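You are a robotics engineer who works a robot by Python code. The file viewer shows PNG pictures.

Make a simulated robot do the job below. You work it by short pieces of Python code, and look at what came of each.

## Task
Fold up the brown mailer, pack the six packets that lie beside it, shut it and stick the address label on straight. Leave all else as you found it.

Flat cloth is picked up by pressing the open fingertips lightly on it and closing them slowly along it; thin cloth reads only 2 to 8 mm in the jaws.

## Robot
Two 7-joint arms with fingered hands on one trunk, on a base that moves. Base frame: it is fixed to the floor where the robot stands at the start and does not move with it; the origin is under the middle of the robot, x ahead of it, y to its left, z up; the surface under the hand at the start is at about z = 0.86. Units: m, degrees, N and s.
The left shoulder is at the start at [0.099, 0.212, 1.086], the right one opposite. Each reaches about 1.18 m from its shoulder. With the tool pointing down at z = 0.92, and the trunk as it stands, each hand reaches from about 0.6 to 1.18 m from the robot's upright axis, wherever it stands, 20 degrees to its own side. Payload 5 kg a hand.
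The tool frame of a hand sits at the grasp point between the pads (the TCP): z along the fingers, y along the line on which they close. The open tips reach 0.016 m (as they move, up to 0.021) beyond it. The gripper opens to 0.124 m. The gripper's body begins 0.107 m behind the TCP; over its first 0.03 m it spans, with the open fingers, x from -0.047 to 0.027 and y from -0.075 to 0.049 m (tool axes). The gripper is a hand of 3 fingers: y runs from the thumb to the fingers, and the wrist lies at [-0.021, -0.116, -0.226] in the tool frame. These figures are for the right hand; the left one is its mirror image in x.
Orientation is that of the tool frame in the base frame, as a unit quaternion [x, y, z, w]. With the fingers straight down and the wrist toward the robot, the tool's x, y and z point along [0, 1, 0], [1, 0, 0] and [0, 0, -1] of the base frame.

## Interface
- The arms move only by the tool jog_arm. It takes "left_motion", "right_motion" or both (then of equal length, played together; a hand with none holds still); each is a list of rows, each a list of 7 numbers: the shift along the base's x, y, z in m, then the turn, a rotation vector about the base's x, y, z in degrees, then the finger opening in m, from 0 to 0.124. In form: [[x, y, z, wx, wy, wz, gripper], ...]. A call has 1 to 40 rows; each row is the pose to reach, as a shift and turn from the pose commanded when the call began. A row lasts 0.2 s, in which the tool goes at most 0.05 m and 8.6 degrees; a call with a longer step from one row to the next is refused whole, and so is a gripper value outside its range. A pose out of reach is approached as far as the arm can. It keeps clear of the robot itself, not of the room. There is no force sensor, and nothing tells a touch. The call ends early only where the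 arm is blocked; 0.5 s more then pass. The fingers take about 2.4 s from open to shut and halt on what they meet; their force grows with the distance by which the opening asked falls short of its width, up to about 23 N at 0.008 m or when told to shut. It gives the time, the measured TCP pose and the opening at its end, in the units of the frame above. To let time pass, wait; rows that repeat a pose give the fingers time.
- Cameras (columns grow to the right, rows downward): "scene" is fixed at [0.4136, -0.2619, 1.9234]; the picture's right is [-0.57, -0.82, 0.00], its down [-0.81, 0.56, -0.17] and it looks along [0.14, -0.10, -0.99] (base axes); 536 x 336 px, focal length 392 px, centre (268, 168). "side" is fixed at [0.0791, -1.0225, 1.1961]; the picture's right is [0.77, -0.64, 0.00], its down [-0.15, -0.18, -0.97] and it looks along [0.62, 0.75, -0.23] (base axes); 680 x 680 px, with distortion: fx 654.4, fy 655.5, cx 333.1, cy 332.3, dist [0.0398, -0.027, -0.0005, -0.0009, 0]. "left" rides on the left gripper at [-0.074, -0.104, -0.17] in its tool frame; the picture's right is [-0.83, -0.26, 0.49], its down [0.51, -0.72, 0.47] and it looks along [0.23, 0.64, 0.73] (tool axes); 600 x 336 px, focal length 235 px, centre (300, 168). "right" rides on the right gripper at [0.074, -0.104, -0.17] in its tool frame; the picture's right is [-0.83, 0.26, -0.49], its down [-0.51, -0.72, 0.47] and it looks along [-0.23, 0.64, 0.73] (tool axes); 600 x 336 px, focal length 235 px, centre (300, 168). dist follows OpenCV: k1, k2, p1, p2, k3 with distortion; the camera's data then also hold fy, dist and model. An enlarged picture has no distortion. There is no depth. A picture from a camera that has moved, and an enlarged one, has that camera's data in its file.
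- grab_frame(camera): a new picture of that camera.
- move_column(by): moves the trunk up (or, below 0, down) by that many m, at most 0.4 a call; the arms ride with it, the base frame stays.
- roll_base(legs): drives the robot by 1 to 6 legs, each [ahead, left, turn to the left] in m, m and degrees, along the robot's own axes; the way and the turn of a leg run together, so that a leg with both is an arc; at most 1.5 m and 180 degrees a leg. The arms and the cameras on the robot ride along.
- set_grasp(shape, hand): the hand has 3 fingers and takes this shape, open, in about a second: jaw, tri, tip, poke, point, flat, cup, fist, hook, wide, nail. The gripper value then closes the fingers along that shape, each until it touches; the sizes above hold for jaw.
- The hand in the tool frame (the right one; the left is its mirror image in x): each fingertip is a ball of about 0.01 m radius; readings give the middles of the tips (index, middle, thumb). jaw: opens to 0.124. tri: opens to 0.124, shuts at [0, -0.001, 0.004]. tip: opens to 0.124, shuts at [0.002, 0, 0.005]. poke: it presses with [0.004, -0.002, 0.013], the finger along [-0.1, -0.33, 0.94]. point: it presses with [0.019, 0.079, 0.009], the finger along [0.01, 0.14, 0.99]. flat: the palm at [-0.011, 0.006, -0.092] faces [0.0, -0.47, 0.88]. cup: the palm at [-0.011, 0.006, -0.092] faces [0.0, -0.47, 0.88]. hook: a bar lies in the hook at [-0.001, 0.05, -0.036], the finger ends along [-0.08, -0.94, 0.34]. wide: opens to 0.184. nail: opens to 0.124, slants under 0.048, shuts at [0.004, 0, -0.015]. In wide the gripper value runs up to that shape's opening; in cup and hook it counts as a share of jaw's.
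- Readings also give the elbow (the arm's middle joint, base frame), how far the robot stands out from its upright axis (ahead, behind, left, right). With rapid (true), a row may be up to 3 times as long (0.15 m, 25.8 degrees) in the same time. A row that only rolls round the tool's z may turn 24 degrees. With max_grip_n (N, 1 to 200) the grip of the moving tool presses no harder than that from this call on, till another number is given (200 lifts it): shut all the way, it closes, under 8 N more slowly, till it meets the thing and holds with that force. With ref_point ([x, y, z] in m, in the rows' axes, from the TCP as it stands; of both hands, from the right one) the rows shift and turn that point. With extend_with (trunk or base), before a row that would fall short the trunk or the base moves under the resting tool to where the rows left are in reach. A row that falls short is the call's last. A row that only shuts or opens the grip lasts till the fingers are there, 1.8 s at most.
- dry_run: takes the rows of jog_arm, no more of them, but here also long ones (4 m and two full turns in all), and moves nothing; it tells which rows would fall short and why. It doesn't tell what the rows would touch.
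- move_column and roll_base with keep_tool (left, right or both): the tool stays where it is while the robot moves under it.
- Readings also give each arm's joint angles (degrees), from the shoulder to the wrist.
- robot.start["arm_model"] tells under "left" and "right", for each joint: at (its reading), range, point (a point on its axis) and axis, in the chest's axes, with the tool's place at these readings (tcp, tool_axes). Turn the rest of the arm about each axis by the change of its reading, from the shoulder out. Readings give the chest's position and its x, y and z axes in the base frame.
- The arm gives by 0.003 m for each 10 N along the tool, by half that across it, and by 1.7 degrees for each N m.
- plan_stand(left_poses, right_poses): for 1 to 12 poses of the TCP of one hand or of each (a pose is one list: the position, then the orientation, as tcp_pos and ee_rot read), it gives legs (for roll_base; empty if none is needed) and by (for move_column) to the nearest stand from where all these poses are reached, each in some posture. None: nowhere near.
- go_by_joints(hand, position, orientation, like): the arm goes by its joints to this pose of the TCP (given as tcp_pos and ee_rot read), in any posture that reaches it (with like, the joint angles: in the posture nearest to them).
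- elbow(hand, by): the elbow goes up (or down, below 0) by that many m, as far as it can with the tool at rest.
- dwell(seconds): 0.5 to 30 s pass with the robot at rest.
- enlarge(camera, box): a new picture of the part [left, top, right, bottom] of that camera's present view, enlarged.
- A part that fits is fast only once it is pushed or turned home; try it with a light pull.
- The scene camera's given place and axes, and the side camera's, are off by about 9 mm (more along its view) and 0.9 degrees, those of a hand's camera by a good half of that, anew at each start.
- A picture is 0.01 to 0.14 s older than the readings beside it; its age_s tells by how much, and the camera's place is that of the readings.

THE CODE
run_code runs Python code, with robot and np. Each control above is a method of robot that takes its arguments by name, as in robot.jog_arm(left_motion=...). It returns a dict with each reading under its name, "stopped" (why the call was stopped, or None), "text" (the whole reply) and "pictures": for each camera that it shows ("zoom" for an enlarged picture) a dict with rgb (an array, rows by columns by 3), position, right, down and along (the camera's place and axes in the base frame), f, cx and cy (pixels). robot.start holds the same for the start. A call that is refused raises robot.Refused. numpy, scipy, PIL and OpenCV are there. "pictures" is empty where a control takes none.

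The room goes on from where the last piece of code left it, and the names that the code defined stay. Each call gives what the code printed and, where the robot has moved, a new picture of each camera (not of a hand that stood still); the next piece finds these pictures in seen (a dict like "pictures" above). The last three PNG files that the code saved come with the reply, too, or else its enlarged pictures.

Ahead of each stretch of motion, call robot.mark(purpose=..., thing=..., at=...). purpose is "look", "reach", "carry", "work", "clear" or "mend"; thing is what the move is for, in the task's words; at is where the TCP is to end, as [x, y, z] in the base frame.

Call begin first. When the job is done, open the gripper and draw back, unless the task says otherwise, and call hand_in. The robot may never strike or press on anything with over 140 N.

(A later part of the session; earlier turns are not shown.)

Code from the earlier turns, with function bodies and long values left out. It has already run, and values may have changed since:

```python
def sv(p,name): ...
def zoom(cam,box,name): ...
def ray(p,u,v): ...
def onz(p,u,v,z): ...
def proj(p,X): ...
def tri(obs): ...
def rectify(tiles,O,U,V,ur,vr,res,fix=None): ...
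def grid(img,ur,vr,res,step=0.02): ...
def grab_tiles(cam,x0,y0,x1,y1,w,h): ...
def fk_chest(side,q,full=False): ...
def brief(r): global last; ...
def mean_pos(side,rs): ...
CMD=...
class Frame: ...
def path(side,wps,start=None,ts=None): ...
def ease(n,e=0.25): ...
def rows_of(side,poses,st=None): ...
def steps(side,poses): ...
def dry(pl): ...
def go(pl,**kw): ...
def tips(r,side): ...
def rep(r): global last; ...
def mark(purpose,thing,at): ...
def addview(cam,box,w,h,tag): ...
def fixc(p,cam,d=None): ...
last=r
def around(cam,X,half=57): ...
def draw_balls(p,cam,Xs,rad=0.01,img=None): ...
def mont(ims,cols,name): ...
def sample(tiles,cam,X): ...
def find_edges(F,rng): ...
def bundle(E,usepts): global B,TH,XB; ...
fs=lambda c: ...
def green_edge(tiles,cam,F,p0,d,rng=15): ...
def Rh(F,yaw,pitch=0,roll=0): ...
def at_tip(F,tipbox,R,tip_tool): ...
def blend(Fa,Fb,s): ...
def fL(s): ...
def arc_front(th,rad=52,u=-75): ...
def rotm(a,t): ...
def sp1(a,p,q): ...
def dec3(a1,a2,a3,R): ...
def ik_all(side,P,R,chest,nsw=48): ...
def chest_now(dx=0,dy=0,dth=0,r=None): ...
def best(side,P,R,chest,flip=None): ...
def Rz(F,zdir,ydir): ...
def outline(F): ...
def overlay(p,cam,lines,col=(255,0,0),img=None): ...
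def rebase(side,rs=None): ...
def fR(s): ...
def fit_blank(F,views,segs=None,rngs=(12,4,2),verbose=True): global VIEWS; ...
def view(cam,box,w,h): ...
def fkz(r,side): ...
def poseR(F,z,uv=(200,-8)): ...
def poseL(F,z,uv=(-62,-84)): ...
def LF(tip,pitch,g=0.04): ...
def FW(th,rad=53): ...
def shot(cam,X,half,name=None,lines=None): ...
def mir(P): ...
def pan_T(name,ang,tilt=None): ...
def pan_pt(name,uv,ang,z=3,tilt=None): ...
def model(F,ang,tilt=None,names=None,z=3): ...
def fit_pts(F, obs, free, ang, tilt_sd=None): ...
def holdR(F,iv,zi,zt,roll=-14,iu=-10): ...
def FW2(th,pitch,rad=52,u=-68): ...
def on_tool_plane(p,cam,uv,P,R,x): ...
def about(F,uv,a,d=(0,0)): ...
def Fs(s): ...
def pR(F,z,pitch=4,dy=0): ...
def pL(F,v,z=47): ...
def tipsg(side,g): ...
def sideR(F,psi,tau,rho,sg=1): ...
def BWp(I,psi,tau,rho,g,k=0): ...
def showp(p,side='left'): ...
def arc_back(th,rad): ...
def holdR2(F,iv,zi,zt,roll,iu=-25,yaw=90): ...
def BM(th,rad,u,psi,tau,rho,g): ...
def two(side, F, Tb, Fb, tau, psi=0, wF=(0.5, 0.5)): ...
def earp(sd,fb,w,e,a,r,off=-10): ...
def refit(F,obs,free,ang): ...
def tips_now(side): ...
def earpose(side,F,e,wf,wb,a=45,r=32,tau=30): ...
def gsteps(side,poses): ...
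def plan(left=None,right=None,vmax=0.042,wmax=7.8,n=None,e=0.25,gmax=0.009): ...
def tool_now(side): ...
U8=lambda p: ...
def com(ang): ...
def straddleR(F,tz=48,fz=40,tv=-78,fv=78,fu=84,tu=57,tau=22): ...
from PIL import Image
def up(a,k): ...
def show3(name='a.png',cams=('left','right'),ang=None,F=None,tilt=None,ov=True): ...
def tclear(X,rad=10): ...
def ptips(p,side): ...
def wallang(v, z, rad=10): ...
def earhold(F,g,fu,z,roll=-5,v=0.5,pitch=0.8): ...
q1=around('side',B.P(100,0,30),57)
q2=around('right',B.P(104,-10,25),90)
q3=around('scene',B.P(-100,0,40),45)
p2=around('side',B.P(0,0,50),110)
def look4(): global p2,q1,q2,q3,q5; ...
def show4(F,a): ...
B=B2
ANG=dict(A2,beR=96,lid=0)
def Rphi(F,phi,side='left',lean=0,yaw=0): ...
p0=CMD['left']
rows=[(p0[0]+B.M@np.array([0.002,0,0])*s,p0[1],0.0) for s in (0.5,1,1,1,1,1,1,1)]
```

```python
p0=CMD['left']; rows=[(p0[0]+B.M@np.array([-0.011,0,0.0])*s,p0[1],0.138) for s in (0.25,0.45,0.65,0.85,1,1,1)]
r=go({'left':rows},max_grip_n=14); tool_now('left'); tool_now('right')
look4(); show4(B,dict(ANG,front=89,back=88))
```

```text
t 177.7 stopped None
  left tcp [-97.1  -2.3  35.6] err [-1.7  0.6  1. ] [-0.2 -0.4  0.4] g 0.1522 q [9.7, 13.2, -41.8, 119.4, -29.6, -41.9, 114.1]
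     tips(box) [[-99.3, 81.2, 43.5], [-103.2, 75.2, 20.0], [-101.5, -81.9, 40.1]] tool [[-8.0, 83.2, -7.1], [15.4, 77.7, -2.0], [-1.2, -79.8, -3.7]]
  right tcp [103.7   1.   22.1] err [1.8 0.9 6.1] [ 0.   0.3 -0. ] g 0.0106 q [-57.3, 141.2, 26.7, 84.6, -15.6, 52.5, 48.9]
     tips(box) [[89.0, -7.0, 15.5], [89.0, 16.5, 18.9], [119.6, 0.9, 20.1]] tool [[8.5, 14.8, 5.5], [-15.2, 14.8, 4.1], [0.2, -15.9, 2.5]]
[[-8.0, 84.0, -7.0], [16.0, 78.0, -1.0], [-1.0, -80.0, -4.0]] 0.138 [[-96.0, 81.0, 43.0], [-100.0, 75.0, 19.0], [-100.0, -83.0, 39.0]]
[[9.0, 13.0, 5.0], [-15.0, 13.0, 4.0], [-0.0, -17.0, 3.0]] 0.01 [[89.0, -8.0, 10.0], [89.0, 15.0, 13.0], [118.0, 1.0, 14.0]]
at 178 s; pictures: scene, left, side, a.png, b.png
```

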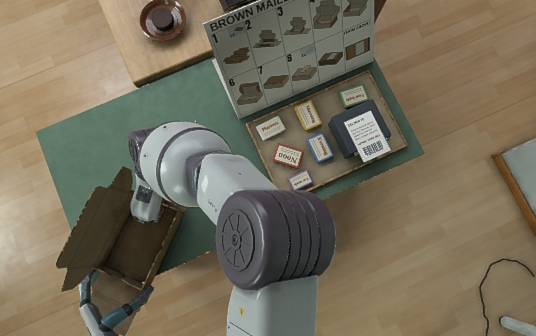

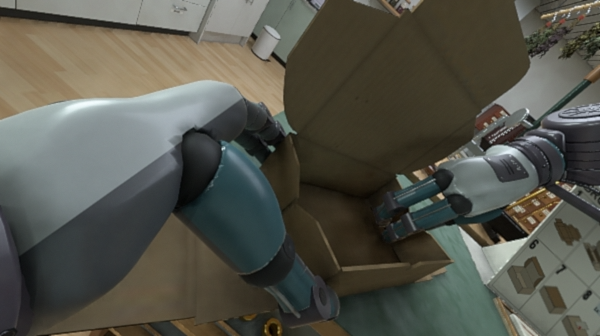

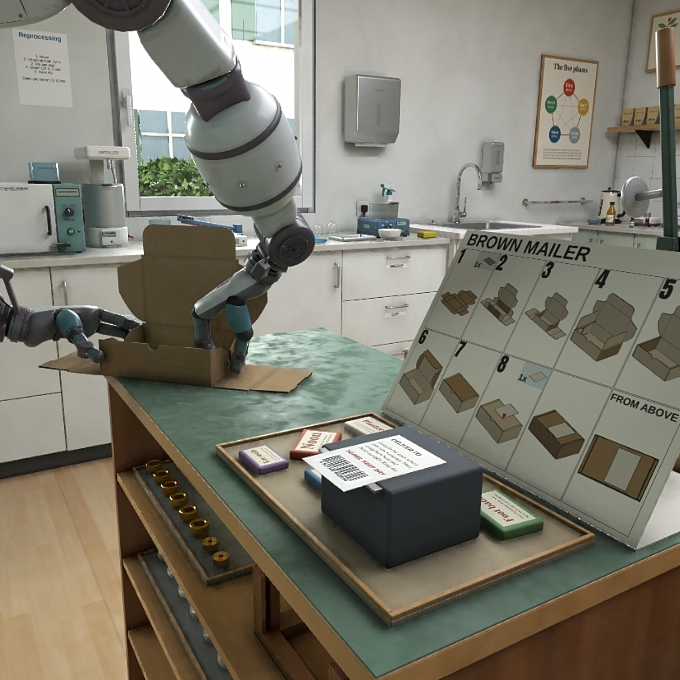

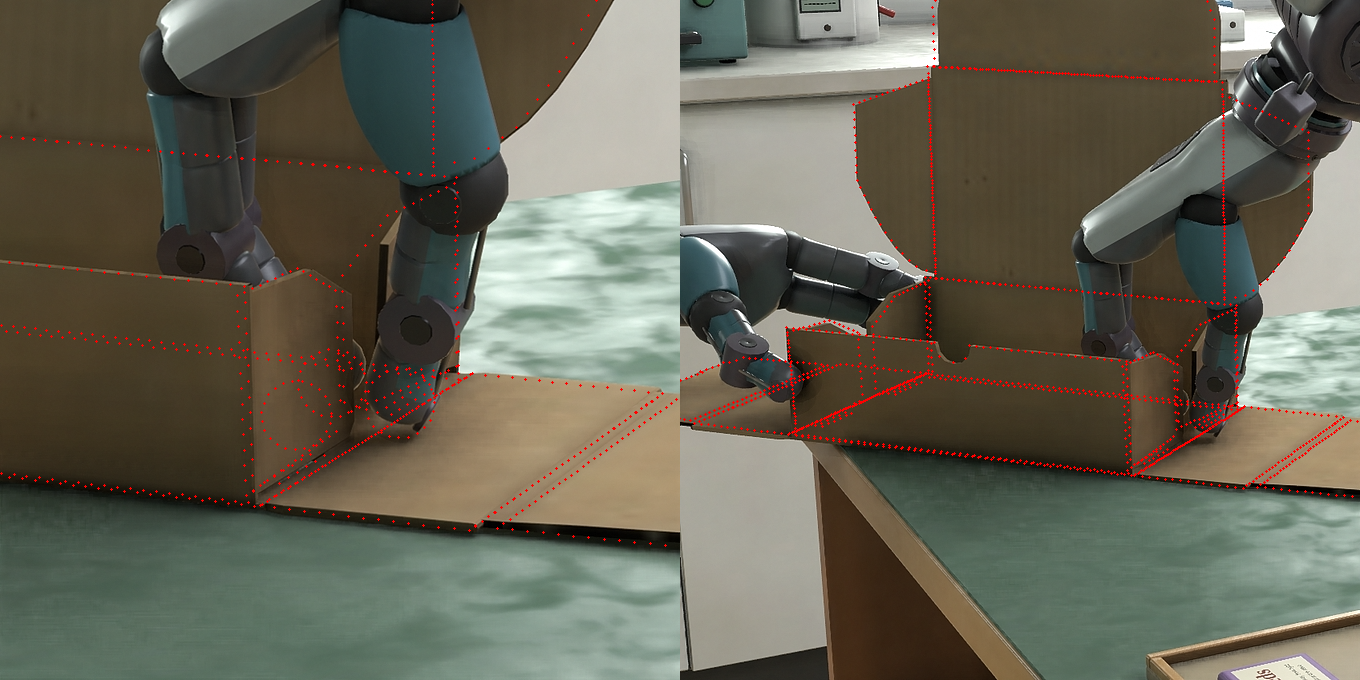

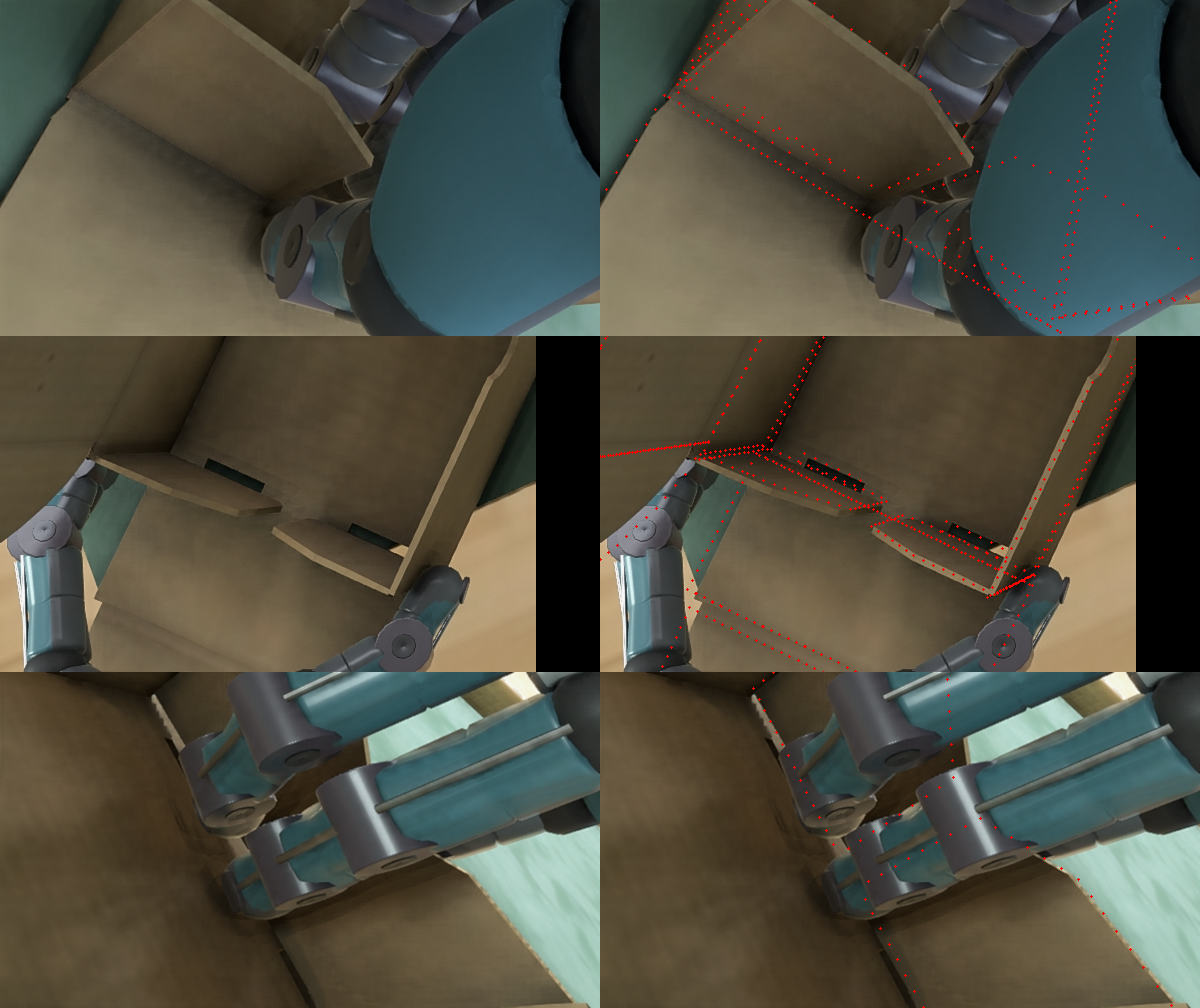

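```python
q9=around('right',B.P(104,-5,25),55)
obs=[('scene',q3,'base',(-100.5,-21.5),3,(353,522-336)),('scene',q3,'base',(-100.5,21.5),3,(265,483-336)),('scene',q3,'base',(-100.5,49),3,(209,458-336)),
('scene',q3,'front',(-106,-130.7),0,(393,595-336)),('scene',q3,'back',(-106,130.7),0,(93,455-336)),
('side',q1,'front',(106,-130.7),0,(252,287)),('side',q1,'outR',(172.8,-68.3),3,(476,524)),('side',q1,'outR',(109.3,-68.3),3,(265,501)),
('side',q1,'feR',(168.7,-112.3),0,(351,295)),('side',q1,'feR',(144,-125.7),0,(311,270)),('right',q2,'feR',(168.7,-112.3),0,(371,167)),('right',q2,'outR',(109.3,-68.3),3,(68,101)),
('side',q1,'beR',(168.7,112.3),3,(379,243)),('side',q1,'beR',(168.7,112.3),0,(389,243)),
('side',p2,'dustL',(-152.2,235.5),3,(855-680,104)),('side',p2,'dustL',(-98.3,254.5),3,(933-680,78)),
('scene',q3,'feL',(-168.7,-112.3),1.5,(274,531-336)),('scene',q3,'beL',(-168.7,112.3),1.5,(240,511-336))]
B2,A2=refit(B,obs,['front','back','lid','feR','beR','feL','beL'],dict(ANG,front=90,back=88,lid=0))
print(B2.inv(tips(last,'right')).round(1))
print(pan_pt('feR',[(168.7,-83)],A2,1.5).round(1),pan_pt('beR',[(168.7,83)],A2,1.5).round(1))
Xs=tips(last,'right')
mont([up(U8(q9),1.3),up(draw_balls(q9,'right',Xs,img=overlay(q9,'right',model(B2,A2,names=['feR','beR']))),1.3)],2,'a.png')
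Image.fromarray(up(draw_balls(q1,'side',Xs,img=overlay(q1,'side',model(B2,A2))),1.4)).save('b.png')
```

```text
{'front': 92.0, 'back': 81.2, 'lid': 6.0, 'feR': 93.3, 'beR': 88.1, 'feL': 89.0, 'beL': 93.0} tilt [ 0.2 -1.1  0.  -0.  -0.   1.2] res [ 0.4  0.5  0.6  0.3  0.6  0.3  1.1  0.8 -3.9  0.1  0.  -0.5  0.7  1.2  0.6  1.1 -0.6  1.1  1.1  0.6  0.6 -0.1 -0.5  0.4 -0.1  2.  -0.2  2.2  0.8  0.5 -0.7
 -0.1  0.2  0.1 -1.1 -0.5]
at T [172.5  99.7   0. ] 42.7
[[ 88.7  -7.8  15.5]
 [ 89.2  15.7  18.9]
 [119.5  -0.5  20.1]]
[[102.4  -3.9  15.3]] [[108.1   7.5  26.9]]
at 179 s; pictures: a.png, b.png
```

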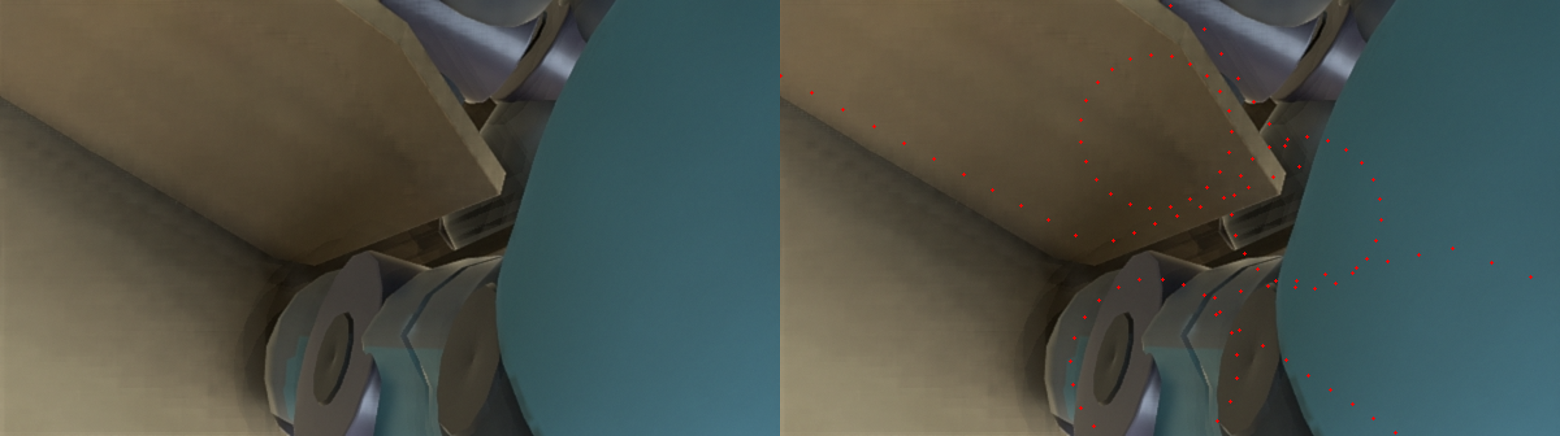

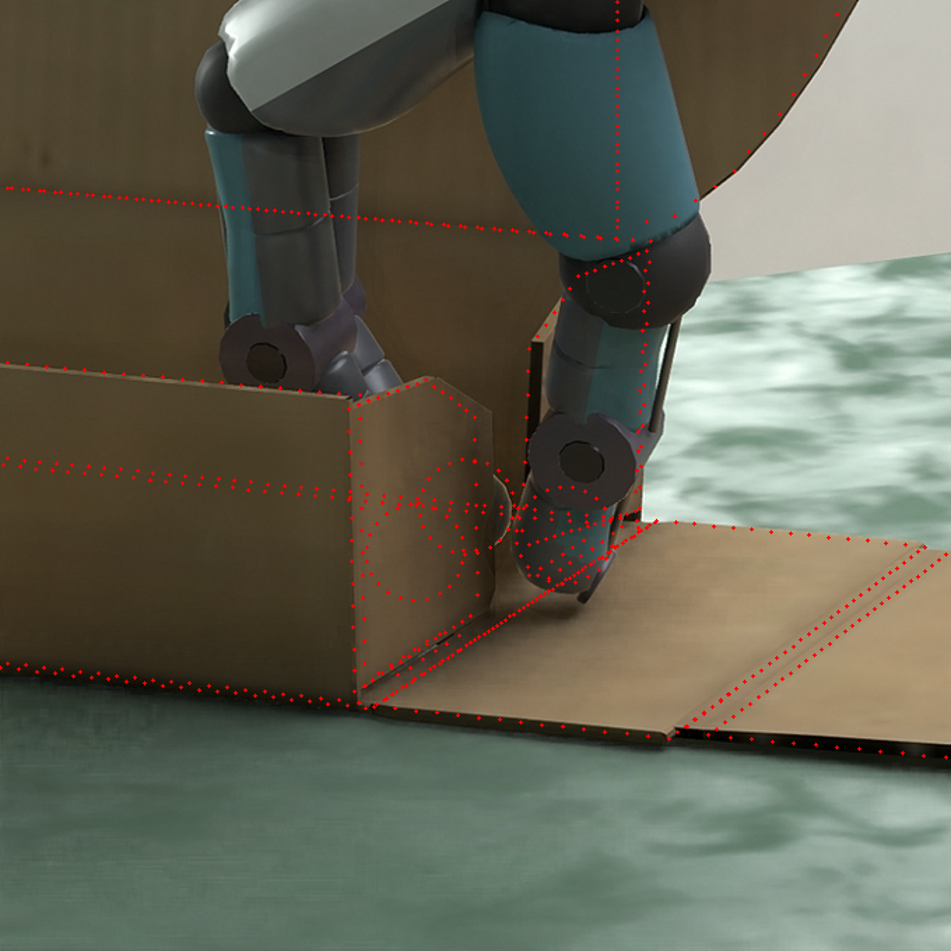

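```python
qa=around('left',B.P(100,45,35),55); qb=around('right',B.P(104,60,50),90); qc=around('left',B.P(-104,30,40),70); qd=around('side',B.P(104,40,45),57)
A4=dict(ANG,front=90,back=88,lid=0,feR=90,beR=85)
nm=['feR','beR','back','lid','dustR','beL','feL']
mont([up(U8(qa),1.2),up(overlay(qa,'left',model(B,A4,names=nm)),1.2),up(U8(qb),1.2),up(overlay(qb,'right',model(B,A4,names=nm)),1.2),up(U8(qc),1.2),up(overlay(qc,'left',model(B,A4,names=nm)),1.2)],2,'a.png')
Image.fromarray(up(overlay(qd,'side',model(B,A4,names=nm)),1.4)).save('b.png')
```

```text
at 179 s; pictures: a.png, b.png
```

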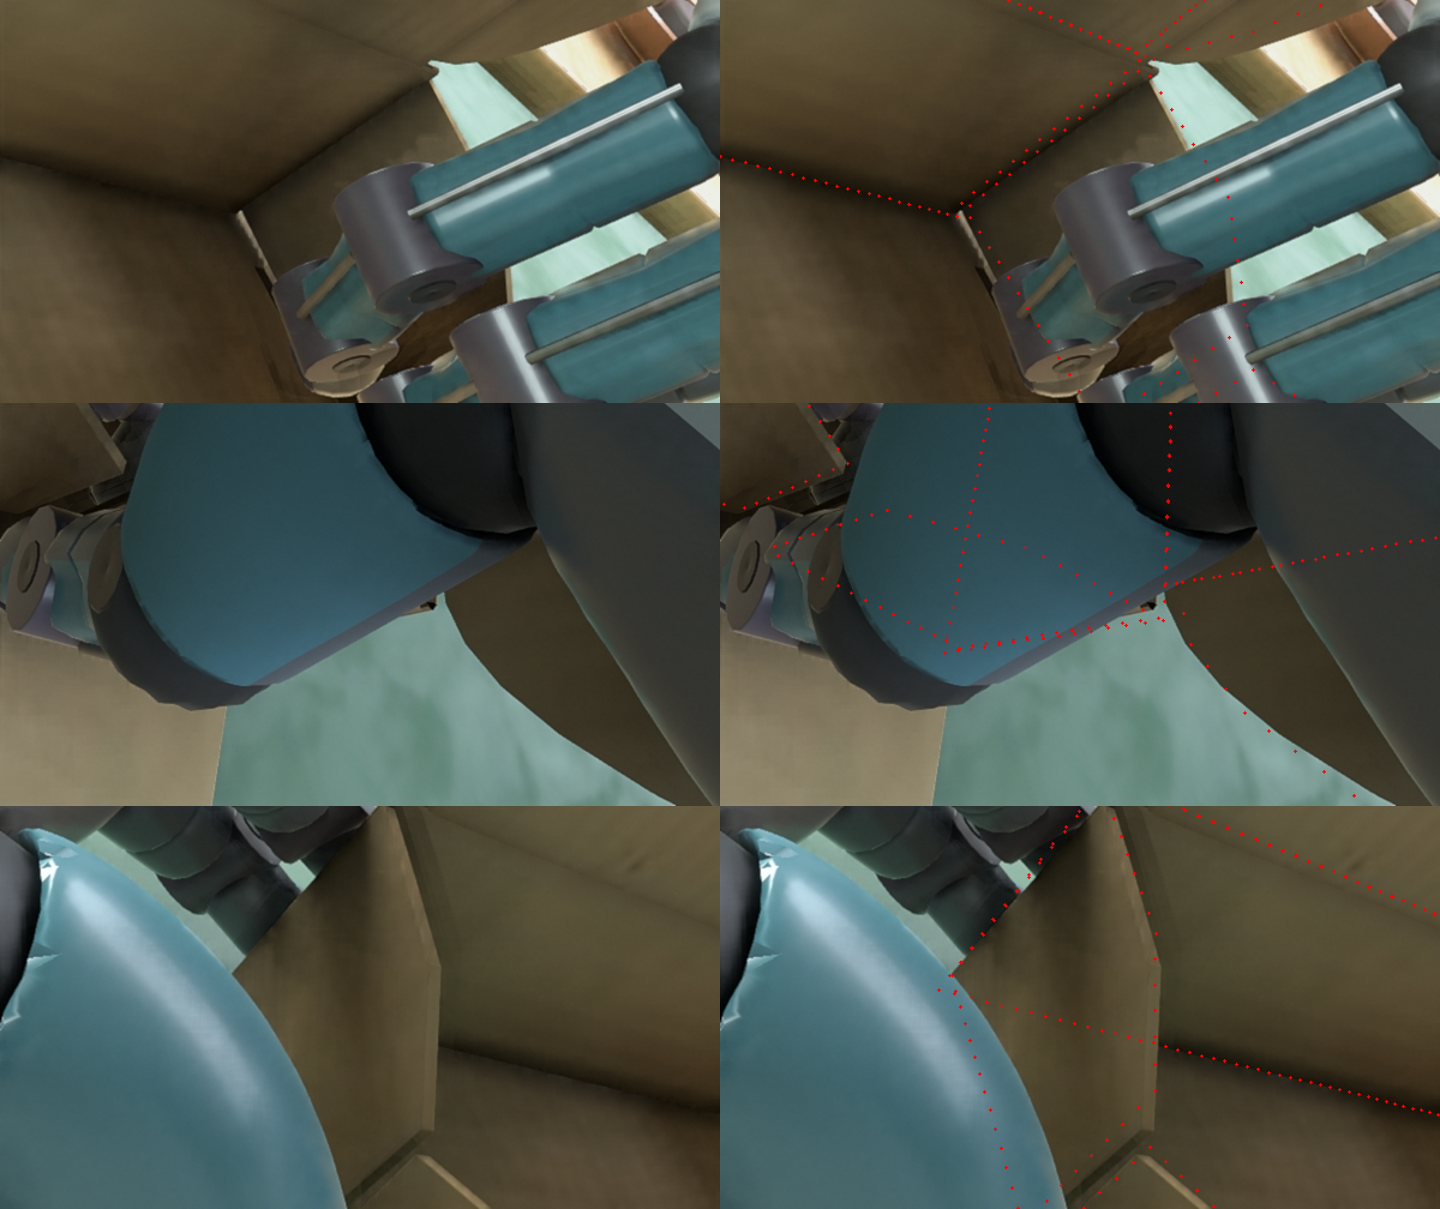

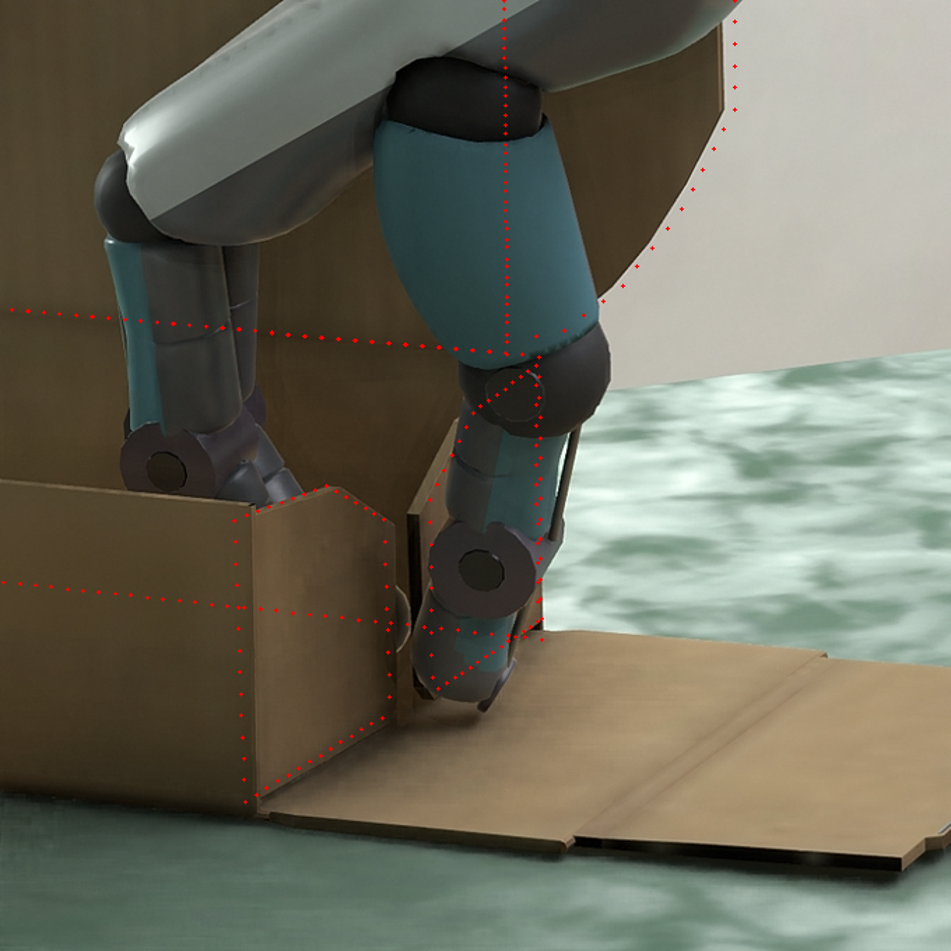

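```python
look4(); q9=around('right',B.P(104,-5,25),55); show4(B,dict(ANG,front=90,back=88,feR=90,beR=88)); tool_now('left'); tool_now('right')
Image.fromarray(up(U8(q9),1.5)).save('c.png')
```

```text
[[-7.0, 76.0, -1.0], [15.0, 76.0, 3.0], [0.0, -75.0, -1.0]] 0.138 [[-92.0, 73.0, 40.0], [-97.0, 73.0, 18.0], [-98.0, -78.0, 37.0]]
[[9.0, 13.0, 5.0], [-15.0, 13.0, 4.0], [-0.0, -17.0, 3.0]] 0.01 [[89.0, -8.0, 10.0], [89.0, 15.0, 13.0], [118.0, 1.0, 14.0]]
at 179 s; pictures: scene, side, a.png, b.png, c.png
```

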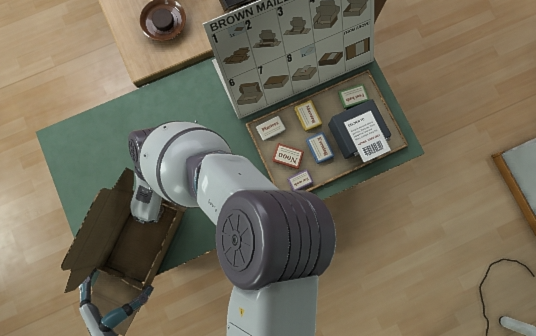

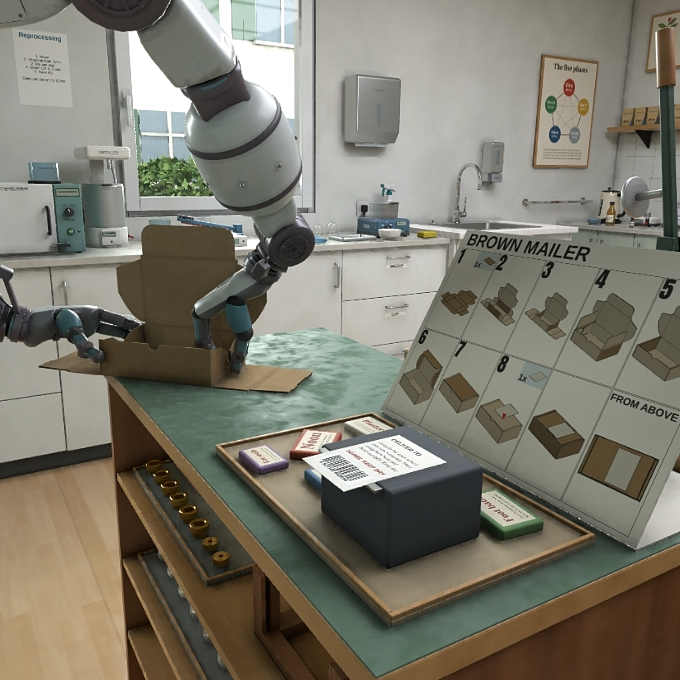

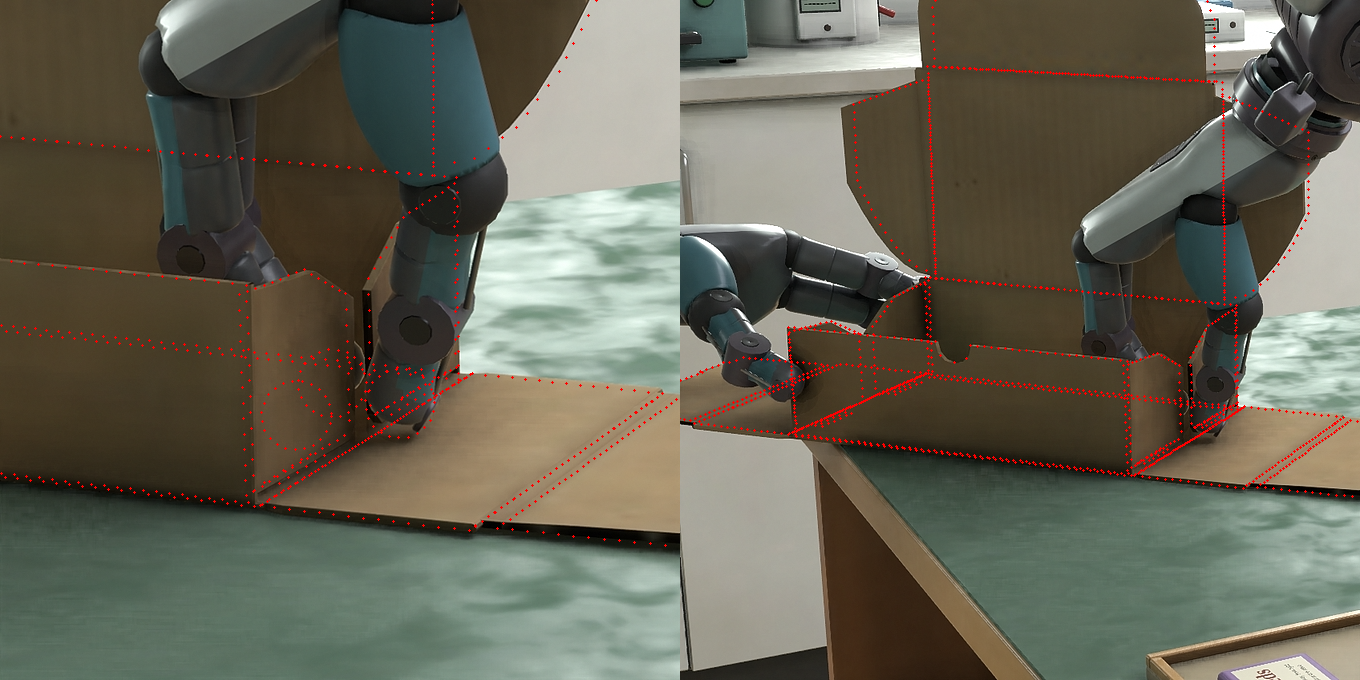

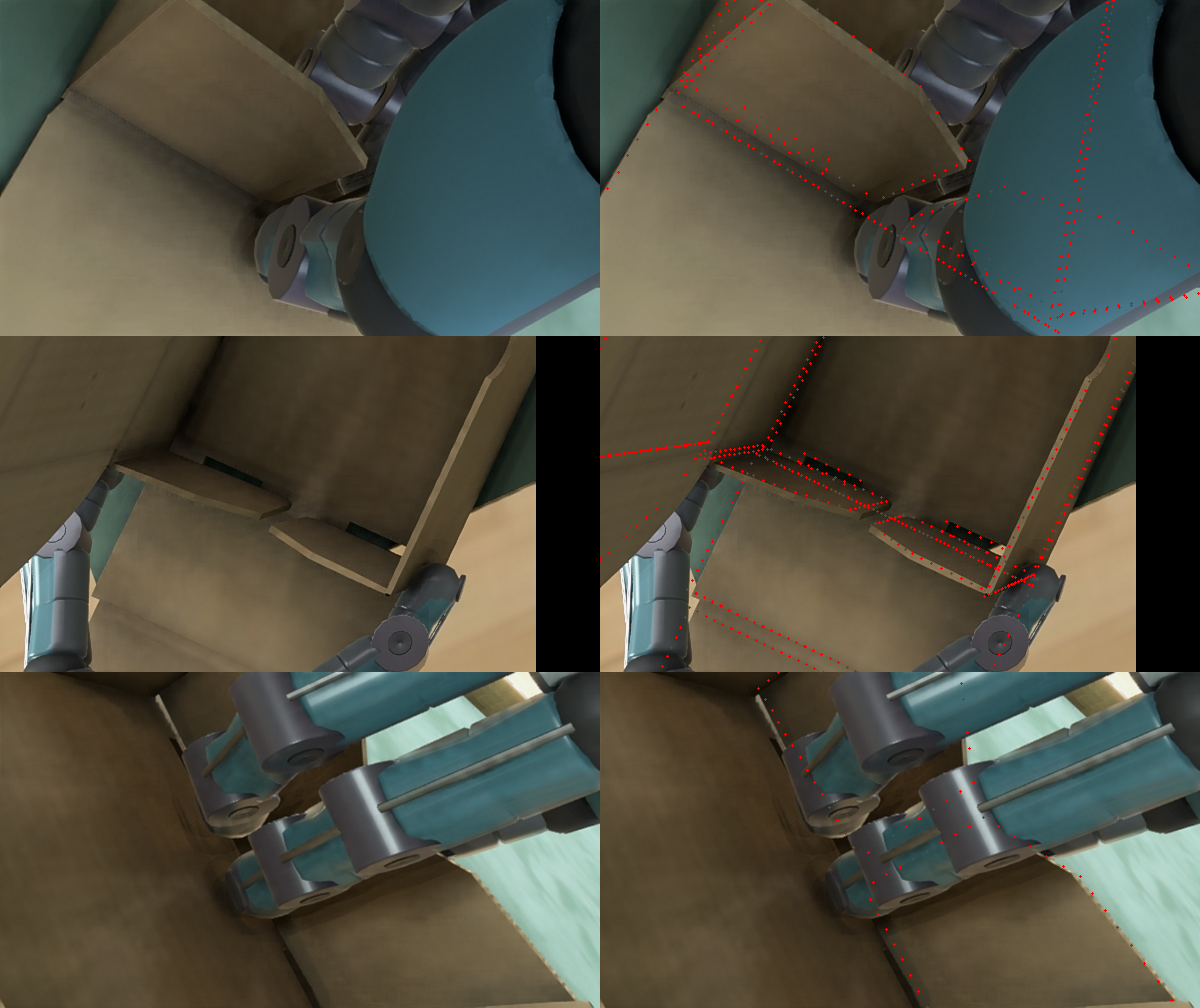

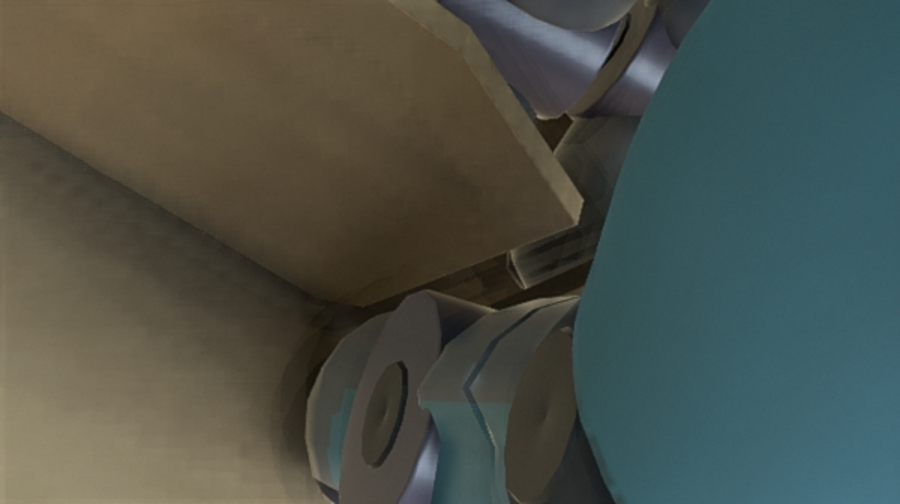

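```python
p0=CMD['left']; rows=[(p0[0],p0[1],0.1415)]*2
r=go({'left':rows}); 
import time; time.sleep(1.0)
tool_now('left')
look4(); show4(B,dict(ANG,front=88,back=88,feR=90,beR=88)); tool_now('left')
```

```text
t 179.4 stopped None
  left tcp [-97.3  -2.4  35.7] err [-1.9  0.5  1.1] [-0.1 -0.3 -0.1] g 0.1426 q [9.8, 13.6, -41.9, 119.4, -29.3, -41.7, 114.0]
     tips(box) [[-94.0, 76.4, 43.3], [-98.6, 75.4, 19.5], [-100.5, -78.1, 39.3]] tool [[-9.2, 78.7, -2.3], [14.6, 78.1, 2.2], [-1.3, -75.8, -1.8]]
  right tcp [103.8   0.5  22.1] err [2.  0.4 6.1] [ 0.   0.3 -0. ] g 0.0105 q [-57.2, 141.2, 26.7, 84.6, -15.6, 52.5, 48.9]
     tips(box) [[90.4, -6.6, 16.5], [89.2, 16.0, 18.9], [119.8, 0.5, 20.1]] tool [[7.6, 13.6, 4.6], [-15.2, 14.8, 4.1], [0.2, -15.9, 2.5]]
[[-9.0, 79.0, -2.0], [16.0, 78.0, 2.0], [-1.0, -76.0, -2.0]] 0.141 [[-92.0, 76.0, 42.0], [-98.0, 75.0, 18.0], [-99.0, -79.0, 38.0]]
[[-9.0, 79.0, -2.0], [16.0, 78.0, 2.0], [-1.0, -76.0, -2.0]] 0.141 [[-92.0, 76.0, 42.0], [-98.0, 75.0, 18.0], [-99.0, -79.0, 38.0]]
at 179 s; pictures: scene, side, a.png, b.png
```

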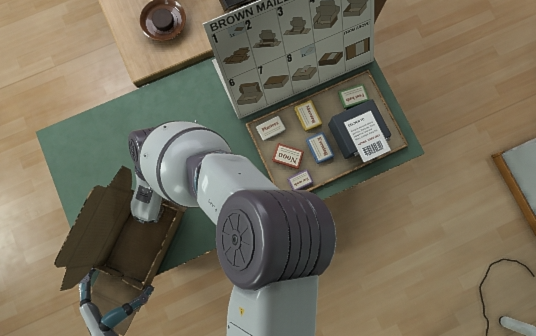

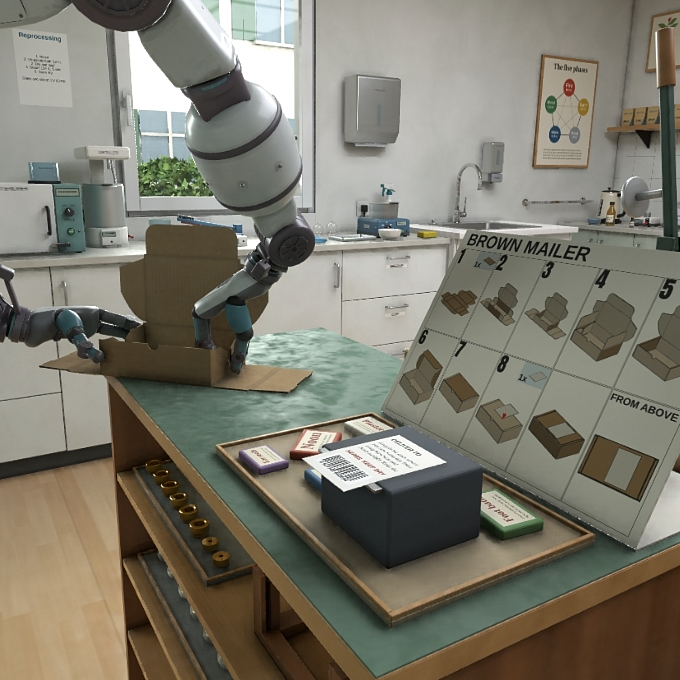

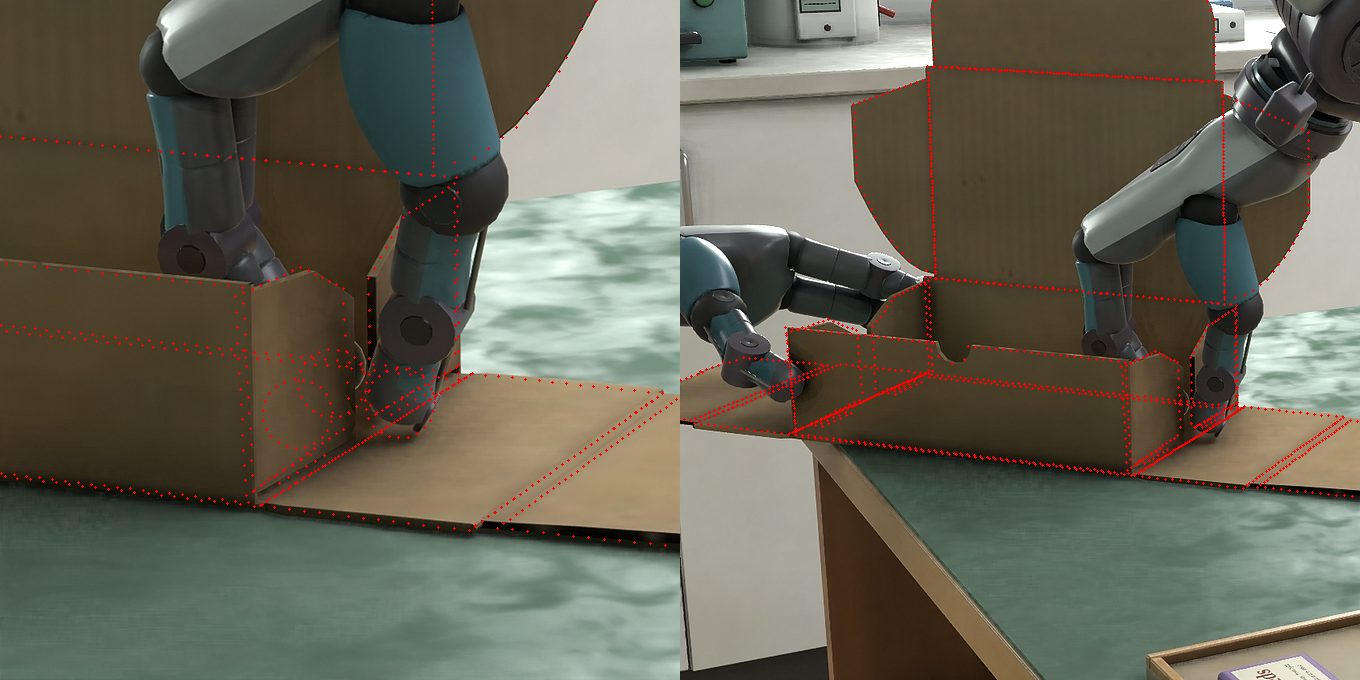

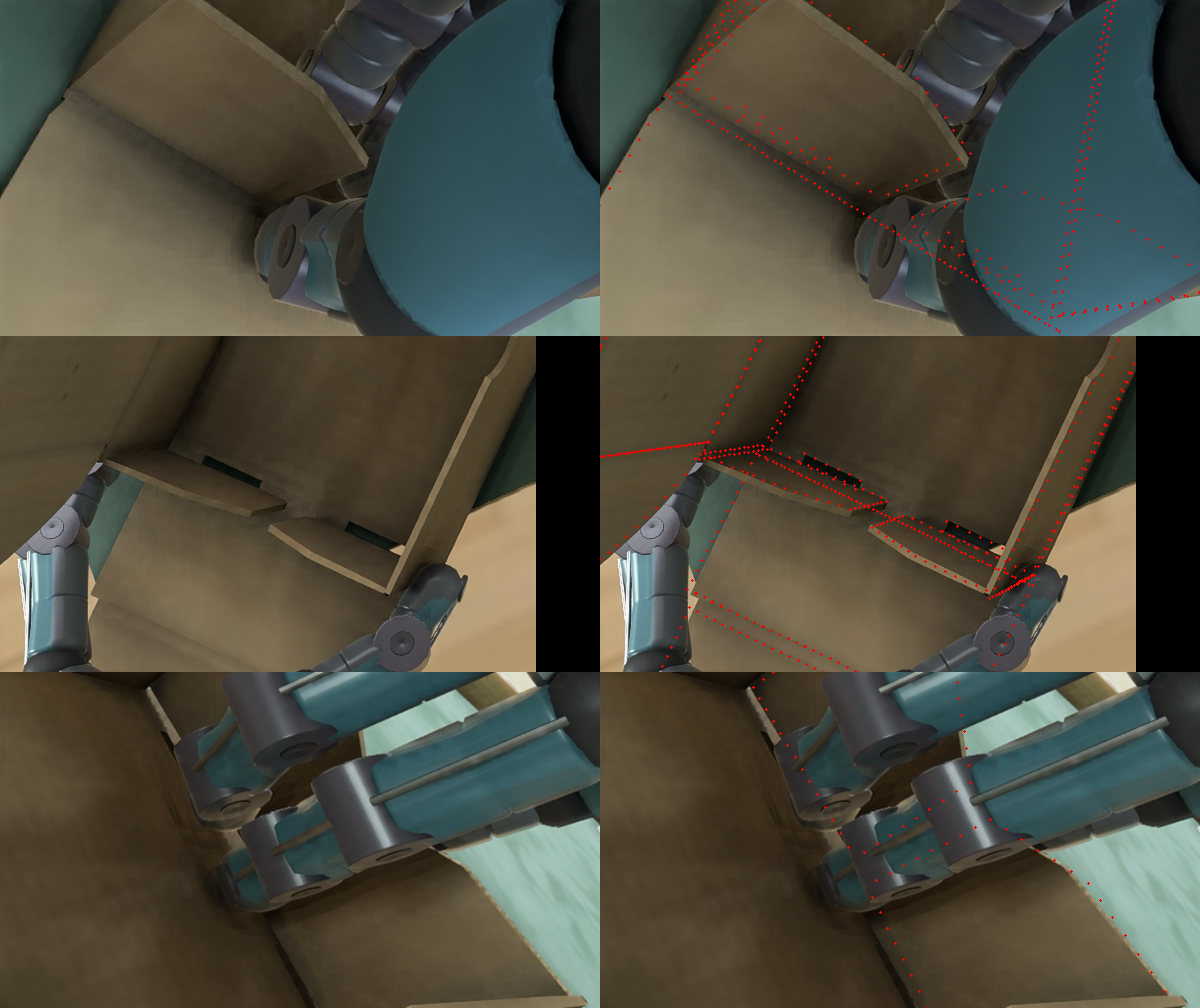

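```python
p0=CMD['left']; rows=[(p0[0]+B.M@np.array([0,-0.0014,0]),p0[1],0.1447)]*2
r=go({'left':rows}); time.sleep(1.0)
tool_now('left')
look4(); show4(B,dict(ANG,front=88,back=88,feR=90,beR=88)); tool_now('left')
Image.fromarray(np.hstack([up(U8(q3)[90:300,60:480],2.2)])).save('c.png')
```

```text
t 180.1 stopped None
  left tcp [-96.   -4.8  34.3] err [-0.5 -0.5 -0.3] [-0.1 -0.3 -0.1] g 0.1446 q [9.7, 13.4, -42.0, 119.4, -29.4, -41.7, 113.9]
     tips(box) [[-93.8, 74.6, 42.3], [-98.1, 74.3, 18.0], [-99.7, -83.5, 37.5]] tool [[-9.2, 79.2, -3.5], [15.0, 79.3, 1.4], [-0.6, -78.9, -2.1]]
  right tcp [103.9   0.4  22.1] err [2.1 0.4 6.1] [ 0.   0.3 -0. ] g 0.0106 q [-57.2, 141.2, 26.7, 84.6, -15.6, 52.5, 48.9]
     tips(box) [[89.7, -7.2, 15.9], [89.3, 16.0, 18.9], [119.9, 0.4, 20.1]] tool [[8.2, 14.4, 5.1], [-15.2, 14.8, 4.1], [0.2, -15.9, 2.5]]
[[-8.0, 79.0, -3.0], [16.0, 80.0, 1.0], [-0.0, -78.0, -3.0]] 0.145 [[-93.0, 75.0, 42.0], [-99.0, 75.0, 18.0], [-100.0, -82.0, 38.0]]
[[-8.0, 79.0, -3.0], [16.0, 80.0, 1.0], [-0.0, -78.0, -3.0]] 0.145 [[-93.0, 75.0, 42.0], [-99.0, 75.0, 18.0], [-100.0, -82.0, 38.0]]
at 180 s; pictures: scene, side, a.png, b.png, c.png
```

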